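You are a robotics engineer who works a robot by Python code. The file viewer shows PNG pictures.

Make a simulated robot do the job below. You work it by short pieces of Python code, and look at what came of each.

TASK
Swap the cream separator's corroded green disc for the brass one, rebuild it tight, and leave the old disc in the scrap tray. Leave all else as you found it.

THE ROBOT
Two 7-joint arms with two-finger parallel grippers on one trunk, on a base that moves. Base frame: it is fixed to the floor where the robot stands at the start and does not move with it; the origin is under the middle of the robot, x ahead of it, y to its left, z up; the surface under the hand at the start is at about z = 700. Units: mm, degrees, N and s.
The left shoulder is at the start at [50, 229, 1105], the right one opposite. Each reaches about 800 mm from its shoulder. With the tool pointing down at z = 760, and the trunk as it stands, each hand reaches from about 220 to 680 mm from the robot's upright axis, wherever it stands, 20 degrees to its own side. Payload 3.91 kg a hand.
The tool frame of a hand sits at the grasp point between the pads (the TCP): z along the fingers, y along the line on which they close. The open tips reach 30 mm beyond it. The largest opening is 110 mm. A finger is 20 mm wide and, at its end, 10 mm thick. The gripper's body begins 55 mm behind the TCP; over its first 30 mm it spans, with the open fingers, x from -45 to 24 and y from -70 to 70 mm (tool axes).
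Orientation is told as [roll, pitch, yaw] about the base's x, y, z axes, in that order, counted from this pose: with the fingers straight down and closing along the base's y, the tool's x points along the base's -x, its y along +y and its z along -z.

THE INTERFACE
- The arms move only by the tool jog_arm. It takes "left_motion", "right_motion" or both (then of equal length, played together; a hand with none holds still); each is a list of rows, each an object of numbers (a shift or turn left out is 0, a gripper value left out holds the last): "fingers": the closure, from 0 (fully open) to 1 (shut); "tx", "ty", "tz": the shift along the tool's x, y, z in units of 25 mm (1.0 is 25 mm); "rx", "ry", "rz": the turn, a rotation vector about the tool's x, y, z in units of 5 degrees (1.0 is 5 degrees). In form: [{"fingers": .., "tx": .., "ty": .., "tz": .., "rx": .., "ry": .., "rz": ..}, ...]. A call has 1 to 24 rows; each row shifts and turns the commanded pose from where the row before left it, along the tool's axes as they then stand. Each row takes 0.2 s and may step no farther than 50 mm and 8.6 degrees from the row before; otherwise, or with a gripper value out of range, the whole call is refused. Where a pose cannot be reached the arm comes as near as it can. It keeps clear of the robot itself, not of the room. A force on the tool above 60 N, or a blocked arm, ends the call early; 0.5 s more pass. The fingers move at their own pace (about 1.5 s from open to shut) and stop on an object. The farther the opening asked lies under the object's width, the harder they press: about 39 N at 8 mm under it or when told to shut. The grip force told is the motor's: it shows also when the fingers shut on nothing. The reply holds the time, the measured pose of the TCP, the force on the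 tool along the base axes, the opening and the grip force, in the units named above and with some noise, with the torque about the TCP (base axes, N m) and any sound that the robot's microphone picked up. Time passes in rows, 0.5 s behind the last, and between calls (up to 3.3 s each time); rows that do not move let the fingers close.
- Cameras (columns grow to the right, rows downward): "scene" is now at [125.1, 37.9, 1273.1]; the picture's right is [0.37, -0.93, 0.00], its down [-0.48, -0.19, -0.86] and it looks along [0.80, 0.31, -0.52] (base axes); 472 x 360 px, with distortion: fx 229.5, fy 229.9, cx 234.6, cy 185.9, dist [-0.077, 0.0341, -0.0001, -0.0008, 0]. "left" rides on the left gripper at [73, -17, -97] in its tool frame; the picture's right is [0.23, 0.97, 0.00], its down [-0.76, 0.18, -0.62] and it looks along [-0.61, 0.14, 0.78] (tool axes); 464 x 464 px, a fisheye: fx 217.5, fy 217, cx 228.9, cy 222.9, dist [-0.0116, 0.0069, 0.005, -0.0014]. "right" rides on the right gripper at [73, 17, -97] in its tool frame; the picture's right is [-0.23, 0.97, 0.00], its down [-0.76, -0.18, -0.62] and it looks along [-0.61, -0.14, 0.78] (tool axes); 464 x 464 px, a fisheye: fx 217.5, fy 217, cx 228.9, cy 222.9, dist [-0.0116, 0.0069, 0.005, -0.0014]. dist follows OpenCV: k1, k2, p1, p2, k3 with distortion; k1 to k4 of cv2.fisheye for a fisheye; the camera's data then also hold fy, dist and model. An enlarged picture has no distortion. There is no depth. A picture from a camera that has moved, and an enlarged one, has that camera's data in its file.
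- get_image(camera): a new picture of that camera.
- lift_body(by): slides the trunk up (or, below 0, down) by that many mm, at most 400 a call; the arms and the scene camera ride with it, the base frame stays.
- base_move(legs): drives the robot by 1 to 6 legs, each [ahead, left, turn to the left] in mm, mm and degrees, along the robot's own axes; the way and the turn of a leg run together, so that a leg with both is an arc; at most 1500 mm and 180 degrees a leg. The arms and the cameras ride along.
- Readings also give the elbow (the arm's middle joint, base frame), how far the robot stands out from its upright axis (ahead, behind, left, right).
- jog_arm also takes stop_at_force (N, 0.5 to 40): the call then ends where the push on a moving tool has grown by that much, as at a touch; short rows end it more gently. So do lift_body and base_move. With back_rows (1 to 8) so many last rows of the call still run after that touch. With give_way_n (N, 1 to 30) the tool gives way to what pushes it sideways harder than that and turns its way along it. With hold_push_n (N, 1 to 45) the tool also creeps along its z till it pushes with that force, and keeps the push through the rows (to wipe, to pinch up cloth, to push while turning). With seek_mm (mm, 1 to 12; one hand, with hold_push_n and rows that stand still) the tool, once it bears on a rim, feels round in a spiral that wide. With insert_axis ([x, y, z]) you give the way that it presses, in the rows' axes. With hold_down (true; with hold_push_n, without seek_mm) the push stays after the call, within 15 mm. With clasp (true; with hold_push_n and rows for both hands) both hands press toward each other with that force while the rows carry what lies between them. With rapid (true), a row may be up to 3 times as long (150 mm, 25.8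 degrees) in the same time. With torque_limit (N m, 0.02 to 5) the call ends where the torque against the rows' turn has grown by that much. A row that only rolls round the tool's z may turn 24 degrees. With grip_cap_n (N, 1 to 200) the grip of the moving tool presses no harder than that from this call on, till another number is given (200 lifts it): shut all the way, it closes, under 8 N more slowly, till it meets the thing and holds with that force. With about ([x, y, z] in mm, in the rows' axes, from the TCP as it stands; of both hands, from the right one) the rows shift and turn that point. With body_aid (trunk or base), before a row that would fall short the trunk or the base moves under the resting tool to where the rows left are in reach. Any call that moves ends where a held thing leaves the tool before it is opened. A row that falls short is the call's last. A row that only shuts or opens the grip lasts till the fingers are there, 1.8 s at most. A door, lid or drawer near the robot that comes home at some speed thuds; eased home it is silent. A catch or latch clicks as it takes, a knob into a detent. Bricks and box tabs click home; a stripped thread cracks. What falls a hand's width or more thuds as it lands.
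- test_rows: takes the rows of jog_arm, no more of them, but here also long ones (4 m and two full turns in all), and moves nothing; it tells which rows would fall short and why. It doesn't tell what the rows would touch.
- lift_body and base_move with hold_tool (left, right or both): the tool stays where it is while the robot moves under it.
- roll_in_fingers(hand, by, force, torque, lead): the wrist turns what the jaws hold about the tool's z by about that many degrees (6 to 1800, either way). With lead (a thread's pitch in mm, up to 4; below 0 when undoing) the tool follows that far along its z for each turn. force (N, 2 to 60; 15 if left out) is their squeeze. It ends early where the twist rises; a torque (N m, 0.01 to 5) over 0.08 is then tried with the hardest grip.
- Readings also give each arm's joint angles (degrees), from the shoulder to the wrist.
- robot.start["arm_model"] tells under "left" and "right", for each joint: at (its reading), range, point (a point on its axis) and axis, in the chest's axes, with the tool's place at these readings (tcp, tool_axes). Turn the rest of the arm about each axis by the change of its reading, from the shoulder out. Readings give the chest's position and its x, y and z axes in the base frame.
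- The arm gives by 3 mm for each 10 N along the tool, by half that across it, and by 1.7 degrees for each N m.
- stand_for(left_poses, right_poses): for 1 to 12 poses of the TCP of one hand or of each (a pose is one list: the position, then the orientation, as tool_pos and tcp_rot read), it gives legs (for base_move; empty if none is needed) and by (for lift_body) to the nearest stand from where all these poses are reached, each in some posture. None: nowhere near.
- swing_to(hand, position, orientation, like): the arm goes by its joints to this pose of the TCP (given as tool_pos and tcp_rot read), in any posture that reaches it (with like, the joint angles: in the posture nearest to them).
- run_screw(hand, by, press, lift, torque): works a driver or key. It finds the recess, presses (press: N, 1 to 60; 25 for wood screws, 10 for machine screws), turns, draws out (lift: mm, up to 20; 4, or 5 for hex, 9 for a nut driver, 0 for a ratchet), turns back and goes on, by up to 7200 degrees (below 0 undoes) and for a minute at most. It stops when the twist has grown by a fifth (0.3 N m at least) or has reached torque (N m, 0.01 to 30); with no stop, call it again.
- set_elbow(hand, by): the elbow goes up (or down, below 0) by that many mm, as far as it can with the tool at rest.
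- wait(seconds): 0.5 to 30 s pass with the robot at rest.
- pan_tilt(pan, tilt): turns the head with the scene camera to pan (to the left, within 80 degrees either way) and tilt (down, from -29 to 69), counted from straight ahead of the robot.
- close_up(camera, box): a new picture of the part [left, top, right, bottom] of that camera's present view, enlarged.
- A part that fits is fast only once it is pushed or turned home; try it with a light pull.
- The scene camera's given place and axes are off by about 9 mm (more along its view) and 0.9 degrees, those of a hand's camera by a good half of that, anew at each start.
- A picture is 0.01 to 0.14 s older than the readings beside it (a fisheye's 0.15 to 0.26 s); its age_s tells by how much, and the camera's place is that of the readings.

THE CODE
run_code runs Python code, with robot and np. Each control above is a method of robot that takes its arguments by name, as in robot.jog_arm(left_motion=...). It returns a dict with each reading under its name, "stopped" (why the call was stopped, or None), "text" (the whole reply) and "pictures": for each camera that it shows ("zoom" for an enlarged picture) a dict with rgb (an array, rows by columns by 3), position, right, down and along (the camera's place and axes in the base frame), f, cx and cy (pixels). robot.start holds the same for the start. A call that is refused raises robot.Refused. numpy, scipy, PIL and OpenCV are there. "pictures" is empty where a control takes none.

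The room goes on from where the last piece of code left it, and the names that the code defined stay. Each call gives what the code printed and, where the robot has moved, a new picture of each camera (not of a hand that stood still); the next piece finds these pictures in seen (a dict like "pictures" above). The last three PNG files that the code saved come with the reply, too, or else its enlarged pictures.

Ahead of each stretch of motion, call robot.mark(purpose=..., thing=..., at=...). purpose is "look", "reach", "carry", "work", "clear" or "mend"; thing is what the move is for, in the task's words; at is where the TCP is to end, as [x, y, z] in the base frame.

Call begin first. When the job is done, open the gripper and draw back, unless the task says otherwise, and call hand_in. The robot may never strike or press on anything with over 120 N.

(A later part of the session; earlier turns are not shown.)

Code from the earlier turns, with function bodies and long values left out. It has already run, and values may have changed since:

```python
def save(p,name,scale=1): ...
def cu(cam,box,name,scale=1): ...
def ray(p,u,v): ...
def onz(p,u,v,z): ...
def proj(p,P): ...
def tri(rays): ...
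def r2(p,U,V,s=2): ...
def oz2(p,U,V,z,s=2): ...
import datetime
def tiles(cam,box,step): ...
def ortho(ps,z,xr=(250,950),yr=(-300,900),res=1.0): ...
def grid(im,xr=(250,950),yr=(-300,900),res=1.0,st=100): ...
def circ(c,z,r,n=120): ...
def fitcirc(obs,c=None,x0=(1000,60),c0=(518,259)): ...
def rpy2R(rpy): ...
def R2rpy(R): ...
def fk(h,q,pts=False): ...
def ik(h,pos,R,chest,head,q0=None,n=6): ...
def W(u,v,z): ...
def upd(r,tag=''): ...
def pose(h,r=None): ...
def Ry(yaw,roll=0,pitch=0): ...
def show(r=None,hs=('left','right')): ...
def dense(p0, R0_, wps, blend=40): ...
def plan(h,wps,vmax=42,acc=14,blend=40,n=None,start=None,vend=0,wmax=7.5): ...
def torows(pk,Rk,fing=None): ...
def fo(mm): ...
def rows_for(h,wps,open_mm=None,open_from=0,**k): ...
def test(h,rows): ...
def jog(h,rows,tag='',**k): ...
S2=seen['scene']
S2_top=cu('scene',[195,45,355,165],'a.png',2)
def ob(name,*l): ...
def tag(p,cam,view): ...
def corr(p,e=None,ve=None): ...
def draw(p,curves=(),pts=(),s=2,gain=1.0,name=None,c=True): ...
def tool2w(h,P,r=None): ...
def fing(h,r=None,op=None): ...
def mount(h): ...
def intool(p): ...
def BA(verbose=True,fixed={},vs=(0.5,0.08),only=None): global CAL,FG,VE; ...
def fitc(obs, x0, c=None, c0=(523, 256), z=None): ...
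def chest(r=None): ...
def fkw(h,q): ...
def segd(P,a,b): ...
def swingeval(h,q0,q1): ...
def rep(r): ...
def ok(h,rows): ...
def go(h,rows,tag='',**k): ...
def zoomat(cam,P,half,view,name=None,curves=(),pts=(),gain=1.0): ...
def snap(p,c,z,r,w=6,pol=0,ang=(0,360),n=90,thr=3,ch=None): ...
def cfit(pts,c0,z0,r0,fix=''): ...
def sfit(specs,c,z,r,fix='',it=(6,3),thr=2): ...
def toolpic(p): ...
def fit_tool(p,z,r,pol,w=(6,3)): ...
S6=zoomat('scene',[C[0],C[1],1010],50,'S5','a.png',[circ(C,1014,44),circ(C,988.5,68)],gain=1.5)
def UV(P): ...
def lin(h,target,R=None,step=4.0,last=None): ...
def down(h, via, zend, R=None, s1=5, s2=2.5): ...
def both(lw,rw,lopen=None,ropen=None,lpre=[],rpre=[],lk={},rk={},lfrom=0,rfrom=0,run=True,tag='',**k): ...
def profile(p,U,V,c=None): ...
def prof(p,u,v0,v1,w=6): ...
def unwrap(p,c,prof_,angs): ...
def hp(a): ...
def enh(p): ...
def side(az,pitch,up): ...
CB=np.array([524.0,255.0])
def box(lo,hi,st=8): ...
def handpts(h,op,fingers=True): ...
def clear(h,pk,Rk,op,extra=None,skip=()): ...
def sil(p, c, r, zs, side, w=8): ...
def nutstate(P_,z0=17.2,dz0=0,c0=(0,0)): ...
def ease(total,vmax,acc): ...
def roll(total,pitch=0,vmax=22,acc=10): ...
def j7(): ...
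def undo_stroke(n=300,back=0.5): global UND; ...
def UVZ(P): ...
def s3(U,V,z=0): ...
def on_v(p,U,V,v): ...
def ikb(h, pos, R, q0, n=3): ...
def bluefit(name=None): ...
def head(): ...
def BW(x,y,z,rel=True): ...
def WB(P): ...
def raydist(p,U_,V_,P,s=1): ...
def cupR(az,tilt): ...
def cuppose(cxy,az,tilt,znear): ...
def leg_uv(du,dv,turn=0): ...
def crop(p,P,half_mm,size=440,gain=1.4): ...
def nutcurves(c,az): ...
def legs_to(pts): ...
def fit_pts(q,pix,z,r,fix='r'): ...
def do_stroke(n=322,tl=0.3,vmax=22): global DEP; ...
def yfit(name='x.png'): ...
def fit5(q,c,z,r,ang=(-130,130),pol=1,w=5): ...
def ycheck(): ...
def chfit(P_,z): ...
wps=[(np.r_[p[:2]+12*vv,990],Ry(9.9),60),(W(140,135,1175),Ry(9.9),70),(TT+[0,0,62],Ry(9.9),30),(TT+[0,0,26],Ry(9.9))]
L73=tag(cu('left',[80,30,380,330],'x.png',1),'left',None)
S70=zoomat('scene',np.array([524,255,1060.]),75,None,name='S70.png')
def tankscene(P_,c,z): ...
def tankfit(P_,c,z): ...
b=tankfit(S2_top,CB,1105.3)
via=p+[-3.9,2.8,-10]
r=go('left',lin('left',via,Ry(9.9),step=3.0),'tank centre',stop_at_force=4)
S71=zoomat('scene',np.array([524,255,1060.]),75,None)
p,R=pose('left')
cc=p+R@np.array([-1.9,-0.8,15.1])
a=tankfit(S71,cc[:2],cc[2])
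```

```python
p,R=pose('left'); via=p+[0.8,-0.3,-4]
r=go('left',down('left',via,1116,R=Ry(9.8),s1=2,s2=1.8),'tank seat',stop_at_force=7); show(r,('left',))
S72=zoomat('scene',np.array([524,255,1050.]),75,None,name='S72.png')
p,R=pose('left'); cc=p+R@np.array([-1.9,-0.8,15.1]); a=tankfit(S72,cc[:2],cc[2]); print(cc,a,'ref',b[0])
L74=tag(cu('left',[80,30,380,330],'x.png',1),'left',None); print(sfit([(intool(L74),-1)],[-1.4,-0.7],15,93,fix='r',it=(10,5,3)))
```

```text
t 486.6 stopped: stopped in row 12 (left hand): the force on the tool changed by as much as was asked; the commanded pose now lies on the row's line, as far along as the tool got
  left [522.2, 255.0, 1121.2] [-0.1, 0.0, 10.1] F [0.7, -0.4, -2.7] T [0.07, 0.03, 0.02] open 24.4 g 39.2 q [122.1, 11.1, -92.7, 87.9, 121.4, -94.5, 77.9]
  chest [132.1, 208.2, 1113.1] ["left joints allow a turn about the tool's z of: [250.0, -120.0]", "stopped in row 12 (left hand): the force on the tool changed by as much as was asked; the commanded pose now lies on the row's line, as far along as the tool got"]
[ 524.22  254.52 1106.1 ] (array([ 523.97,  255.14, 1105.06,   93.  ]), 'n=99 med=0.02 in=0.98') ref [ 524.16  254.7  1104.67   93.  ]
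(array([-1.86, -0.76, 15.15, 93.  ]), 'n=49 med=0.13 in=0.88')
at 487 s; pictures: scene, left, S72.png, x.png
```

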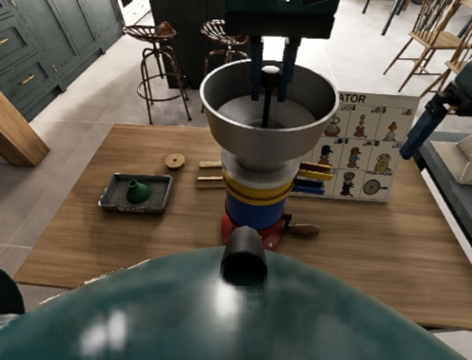

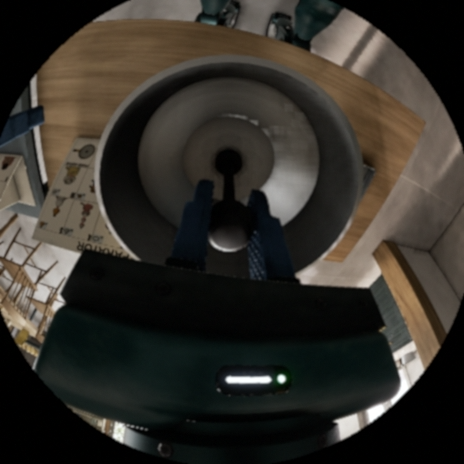

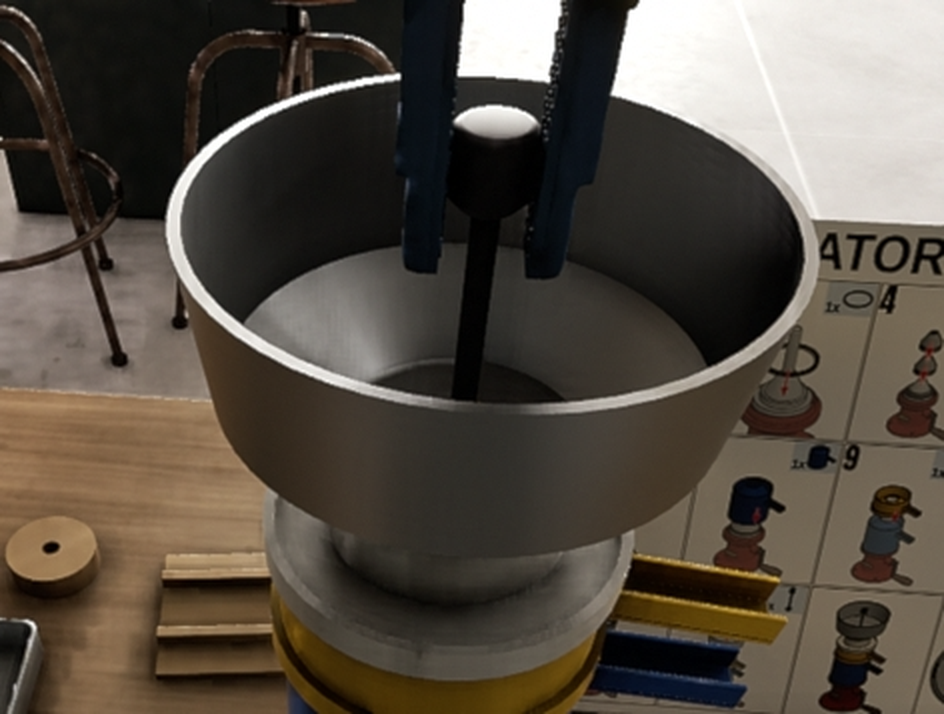

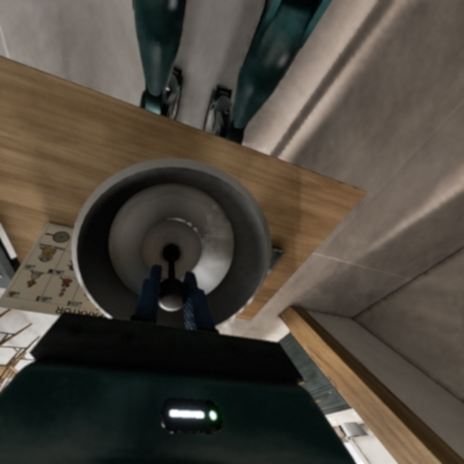

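```python
robot.mark(purpose='work',thing='tank with plug',at=[float(x) for x in pose('left')[0]])
r=jog('left',[{'tz':1.5/25},{'tz':1.5/25},{'tz':1.2/25},{'tx':0.0},{'tx':0.0}],'tank press'); show(r,('left',))
L75=tag(cu('left',[80,30,380,330],'x.png',1),'left',None); print(sfit([(intool(L75),-1)],[-1.4,-0.7],15,93,fix='r',it=(10,5,3)))
p,R=pose('left'); LP=np.array([440,530,1130.])
rows=[{'tz':-2.6/25},{'fingers':fo(52)}]+rows_for('left',[(p+[0,0,66],Ry(10),22),(np.array([490,390,1185.]),Ry(10),60),(LP,Ry(10))],open_mm=110,open_from=1.2,vmax=34,acc=8)
pk,Rk,pr=plan('left',[(p+[0,0,66],Ry(10),22),(np.array([490,390,1185.]),Ry(10),60),(LP,Ry(10))],vmax=34,acc=8); print(np.round([UVZ(x)-[0,0,30] for x in pk]))
print(len(rows),rep(robot.test_rows(left_motion=rows)))
```

```text
t 487.6 stopped: None
  left [522.1, 254.5, 1120.9] [0.2, -0.1, 10.1] F [0.8, -1.0, 6.1] T [0.27, 0.08, -0.03] open 24.4 g 39.1 q [122.1, 10.9, -92.8, 87.7, 121.3, -94.7, 77.9]
  chest [131.8, 208.0, 1113.2] ["left joints allow a turn about the tool's z of: [250.0, -120.0]"]
(array([-1.88, -0.79, 15.14, 93.  ]), 'n=48 med=0.11 in=0.96')
[[  -2.   -1. 1091.]
 [  -2.   -1. 1095.]
 [  -2.   -1. 1107.]
 [  -2.   -1. 1127.]
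 [  -2.    6. 1152.]
 [  -4.   37. 1156.]
 [  -6.   70. 1156.]
 [  -8.  102. 1155.]
 [ -11.  135. 1150.]
 [ -15.  166. 1143.]
 [ -20.  197. 1133.]
 [ -25.  227. 1122.]
 [ -29.  252. 1112.]
 [ -32.  270. 1106.]
 [ -34.  281. 1102.]
 [ -35.  285. 1100.]]
17 ['every row is in reach']
at 488 s; pictures: scene, x.png
```

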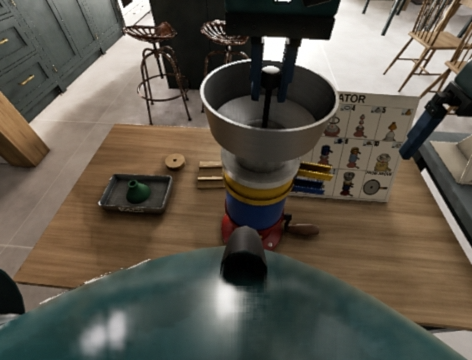

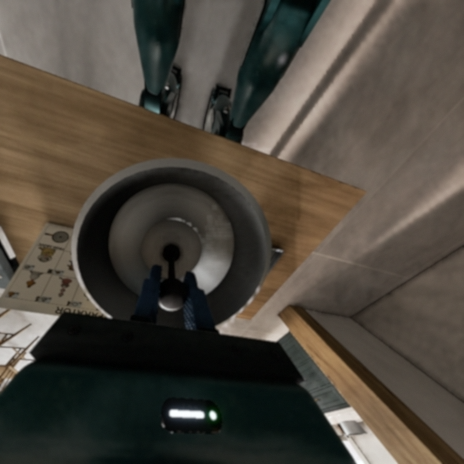

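```python
rows[0]={'tz':-1.5/25}
robot.mark(purpose='clear',thing='tank with plug',at=[float(x) for x in LP])
r=go('left',rows,'left clear'); show(r)
S73=zoomat('scene',np.array([524,255,1050.]),75,None)
print(tankfit(S73,CB,1105),'ref',b[0])
S74=tag(cu('scene',[150,40,390,270],'S74.png',2),'scene',None)
S75=tag(cu('scene',[80,140,200,230],'S75.png',2),'scene',None)
R75=tag(cu('right',[290,40,464,250],'R75.png',2),'right',None)
```

```text
t 491.9 stopped: None
  left [442.6, 530.7, 1125.6] [0.0, 0.2, 10.1] F [0.4, 0.6, -0.6] T [0.02, -0.03, -0.02] open 109.8 g 0.1 q [123.6, 61.0, -90.5, 112.6, 117.4, -109.8, 56.9]
  right [539.6, -20.5, 1059.4] [-0.3, -0.3, 10.1] F [-0.7, 1.0, 0.2] T [0.0, 0.05, -0.01] open 110.2 g 0.2 q [107.5, 67.6, -82.9, 117.9, -73.0, 107.3, -127.3]
  chest [132.0, 208.2, 1113.0] ["left joints allow a turn about the tool's z of: [230.0, -120.0]"]
(array([ 523.57,  254.56, 1105.17,   93.  ]), 'n=102 med=0.15 in=0.98') ref [ 524.16  254.7  1104.67   93.  ]
at 492 s; pictures: scene, left, S74.png, S75.png, R75.png
```

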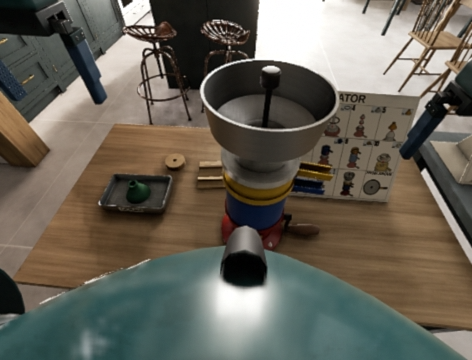

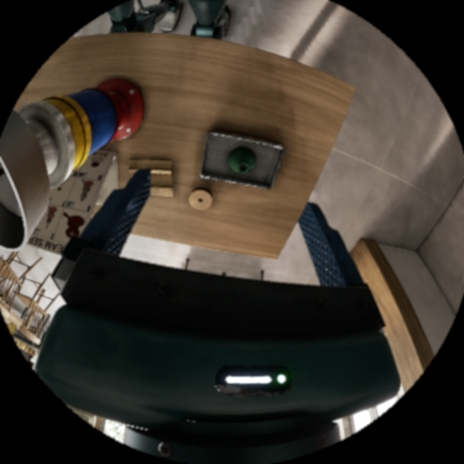

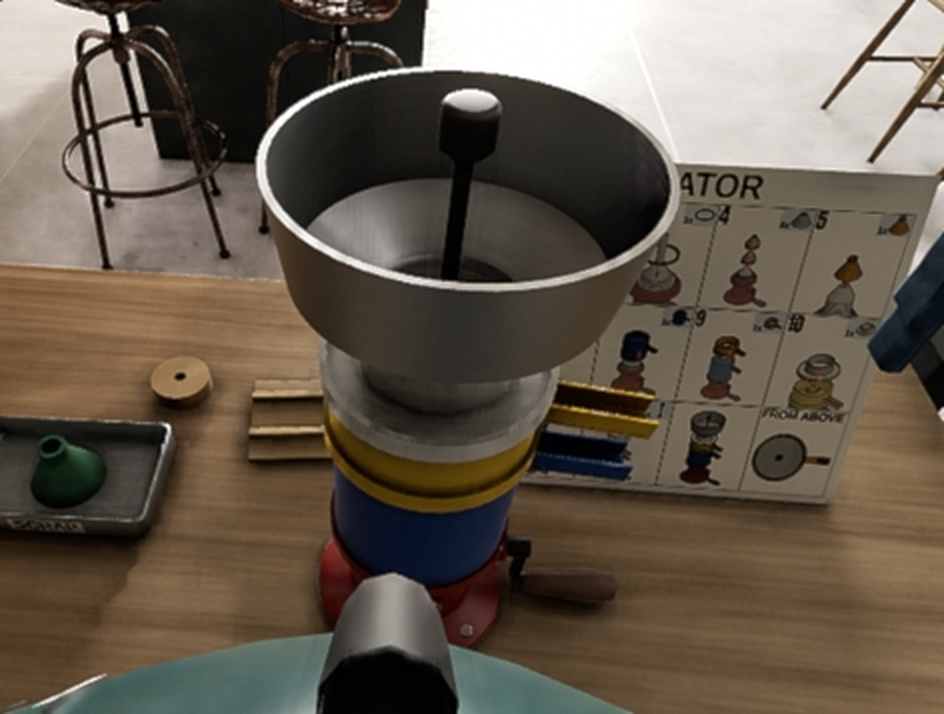

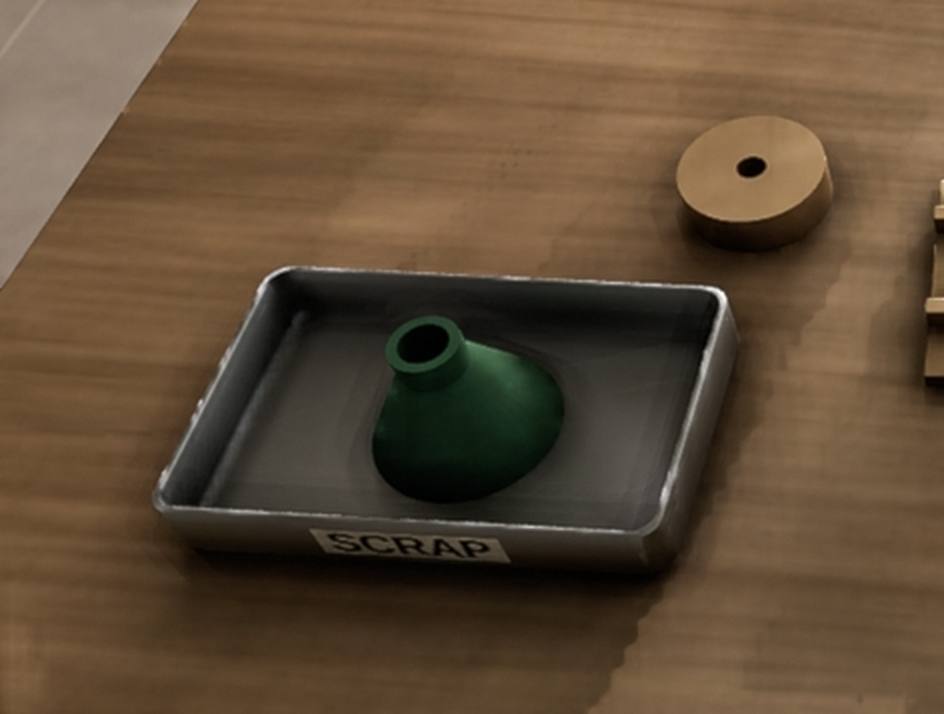

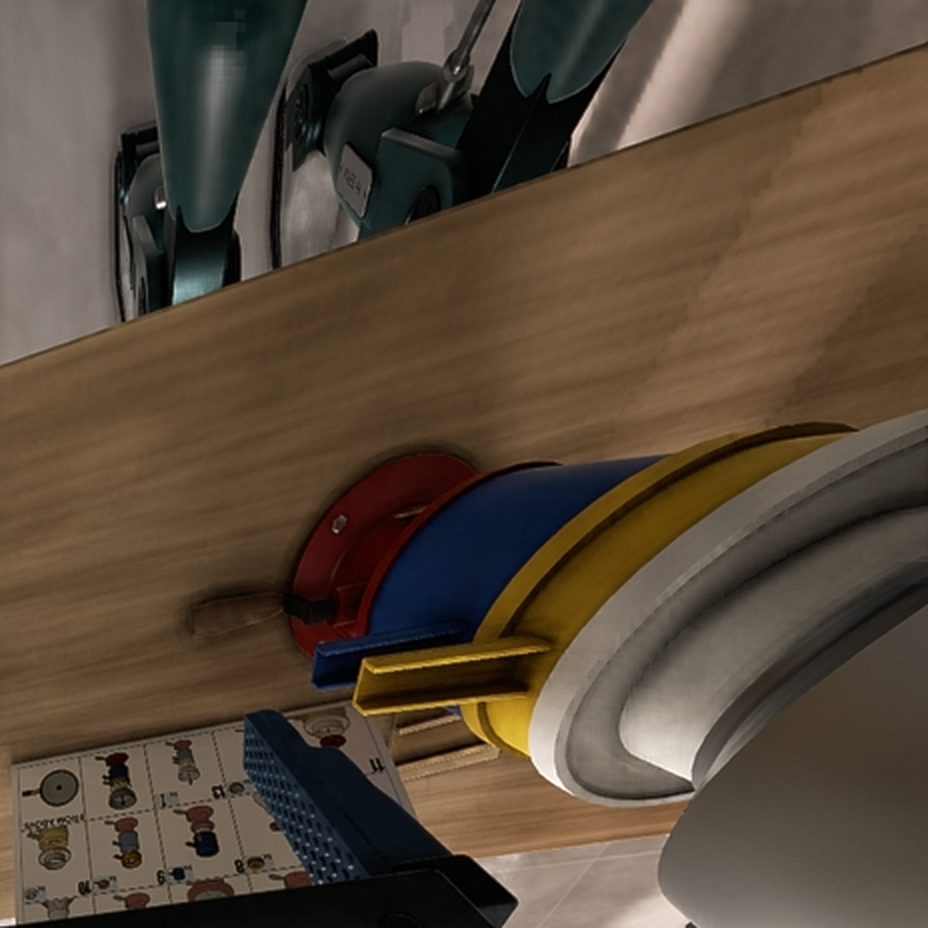

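```python
Sz=tag(robot.get_image(camera='scene')['pictures']['scene'],'scene',None)
S2_=S2 if 'rgb' in S2 else S2['scene']
cur=[circ(CB,1105,93),circ(CB,1129.5,11),circ([691,553],722,33),circ([545,610],704,37)]
a=draw(tag(dict(S2_),'scene',None),cur); b_=draw(Sz,cur)
save(np.hstack([a[40:620,100:900],b_[40:620,100:900]]),'final.png')
Z1=zoomat('scene',np.array([524,255,1120.]),22,None)
save(np.hstack([crop(S2_top,np.array([524,255,1118.]),30,gain=1.2),crop(Z1,np.array([524,255,1118.]),30,gain=1.2)]),'plug.png')
print(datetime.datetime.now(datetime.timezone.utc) if hasattr(datetime,'timezone') else '')
```

```text
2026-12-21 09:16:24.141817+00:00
at 492 s; pictures: final.png, plug.png
```

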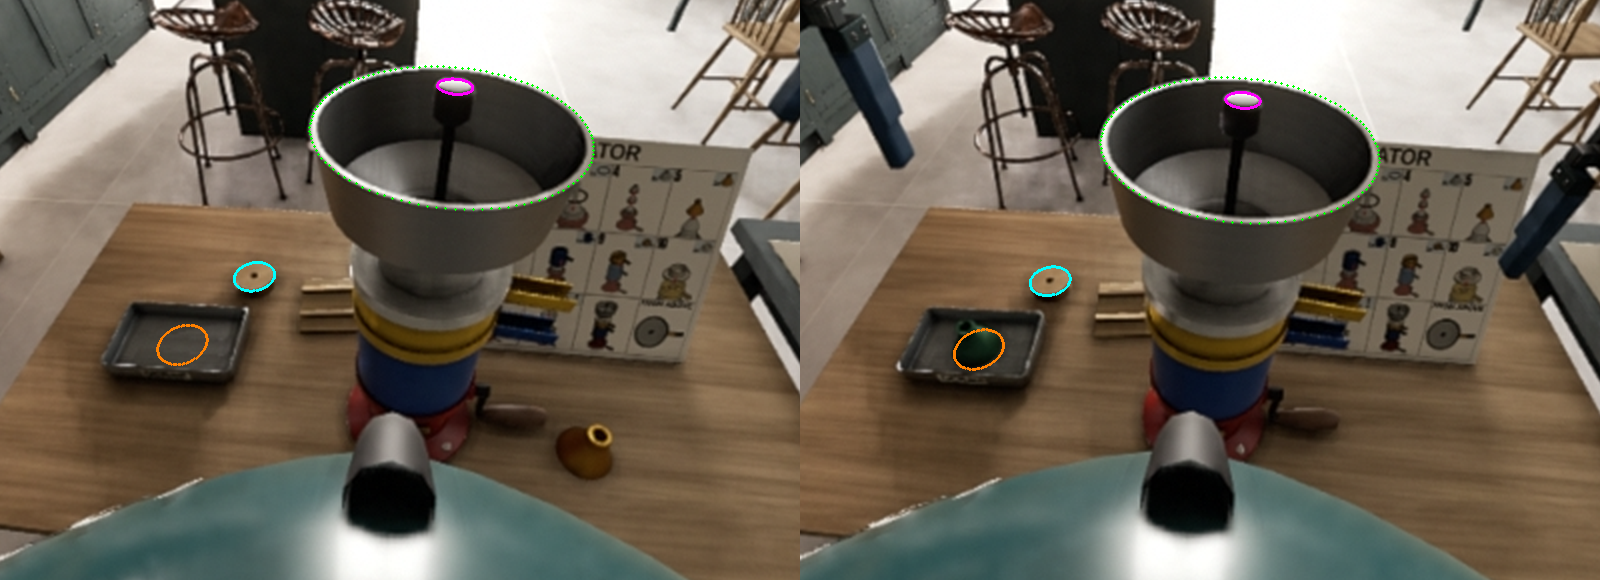

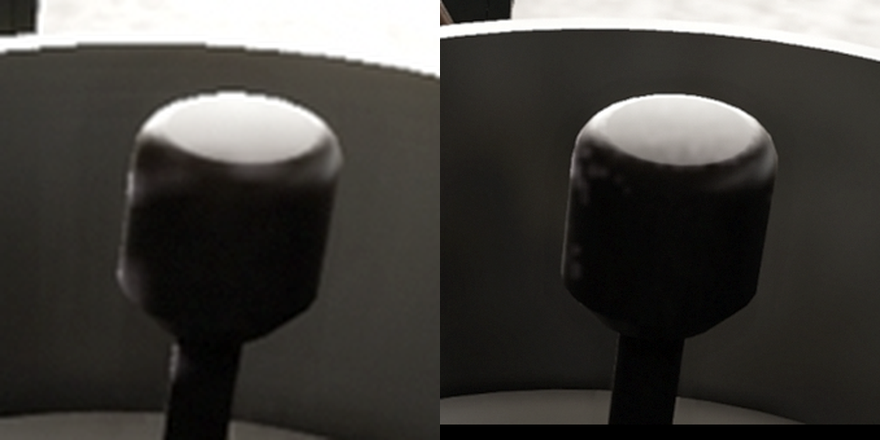

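Request:
hand_in()

```text
Handed in.
```

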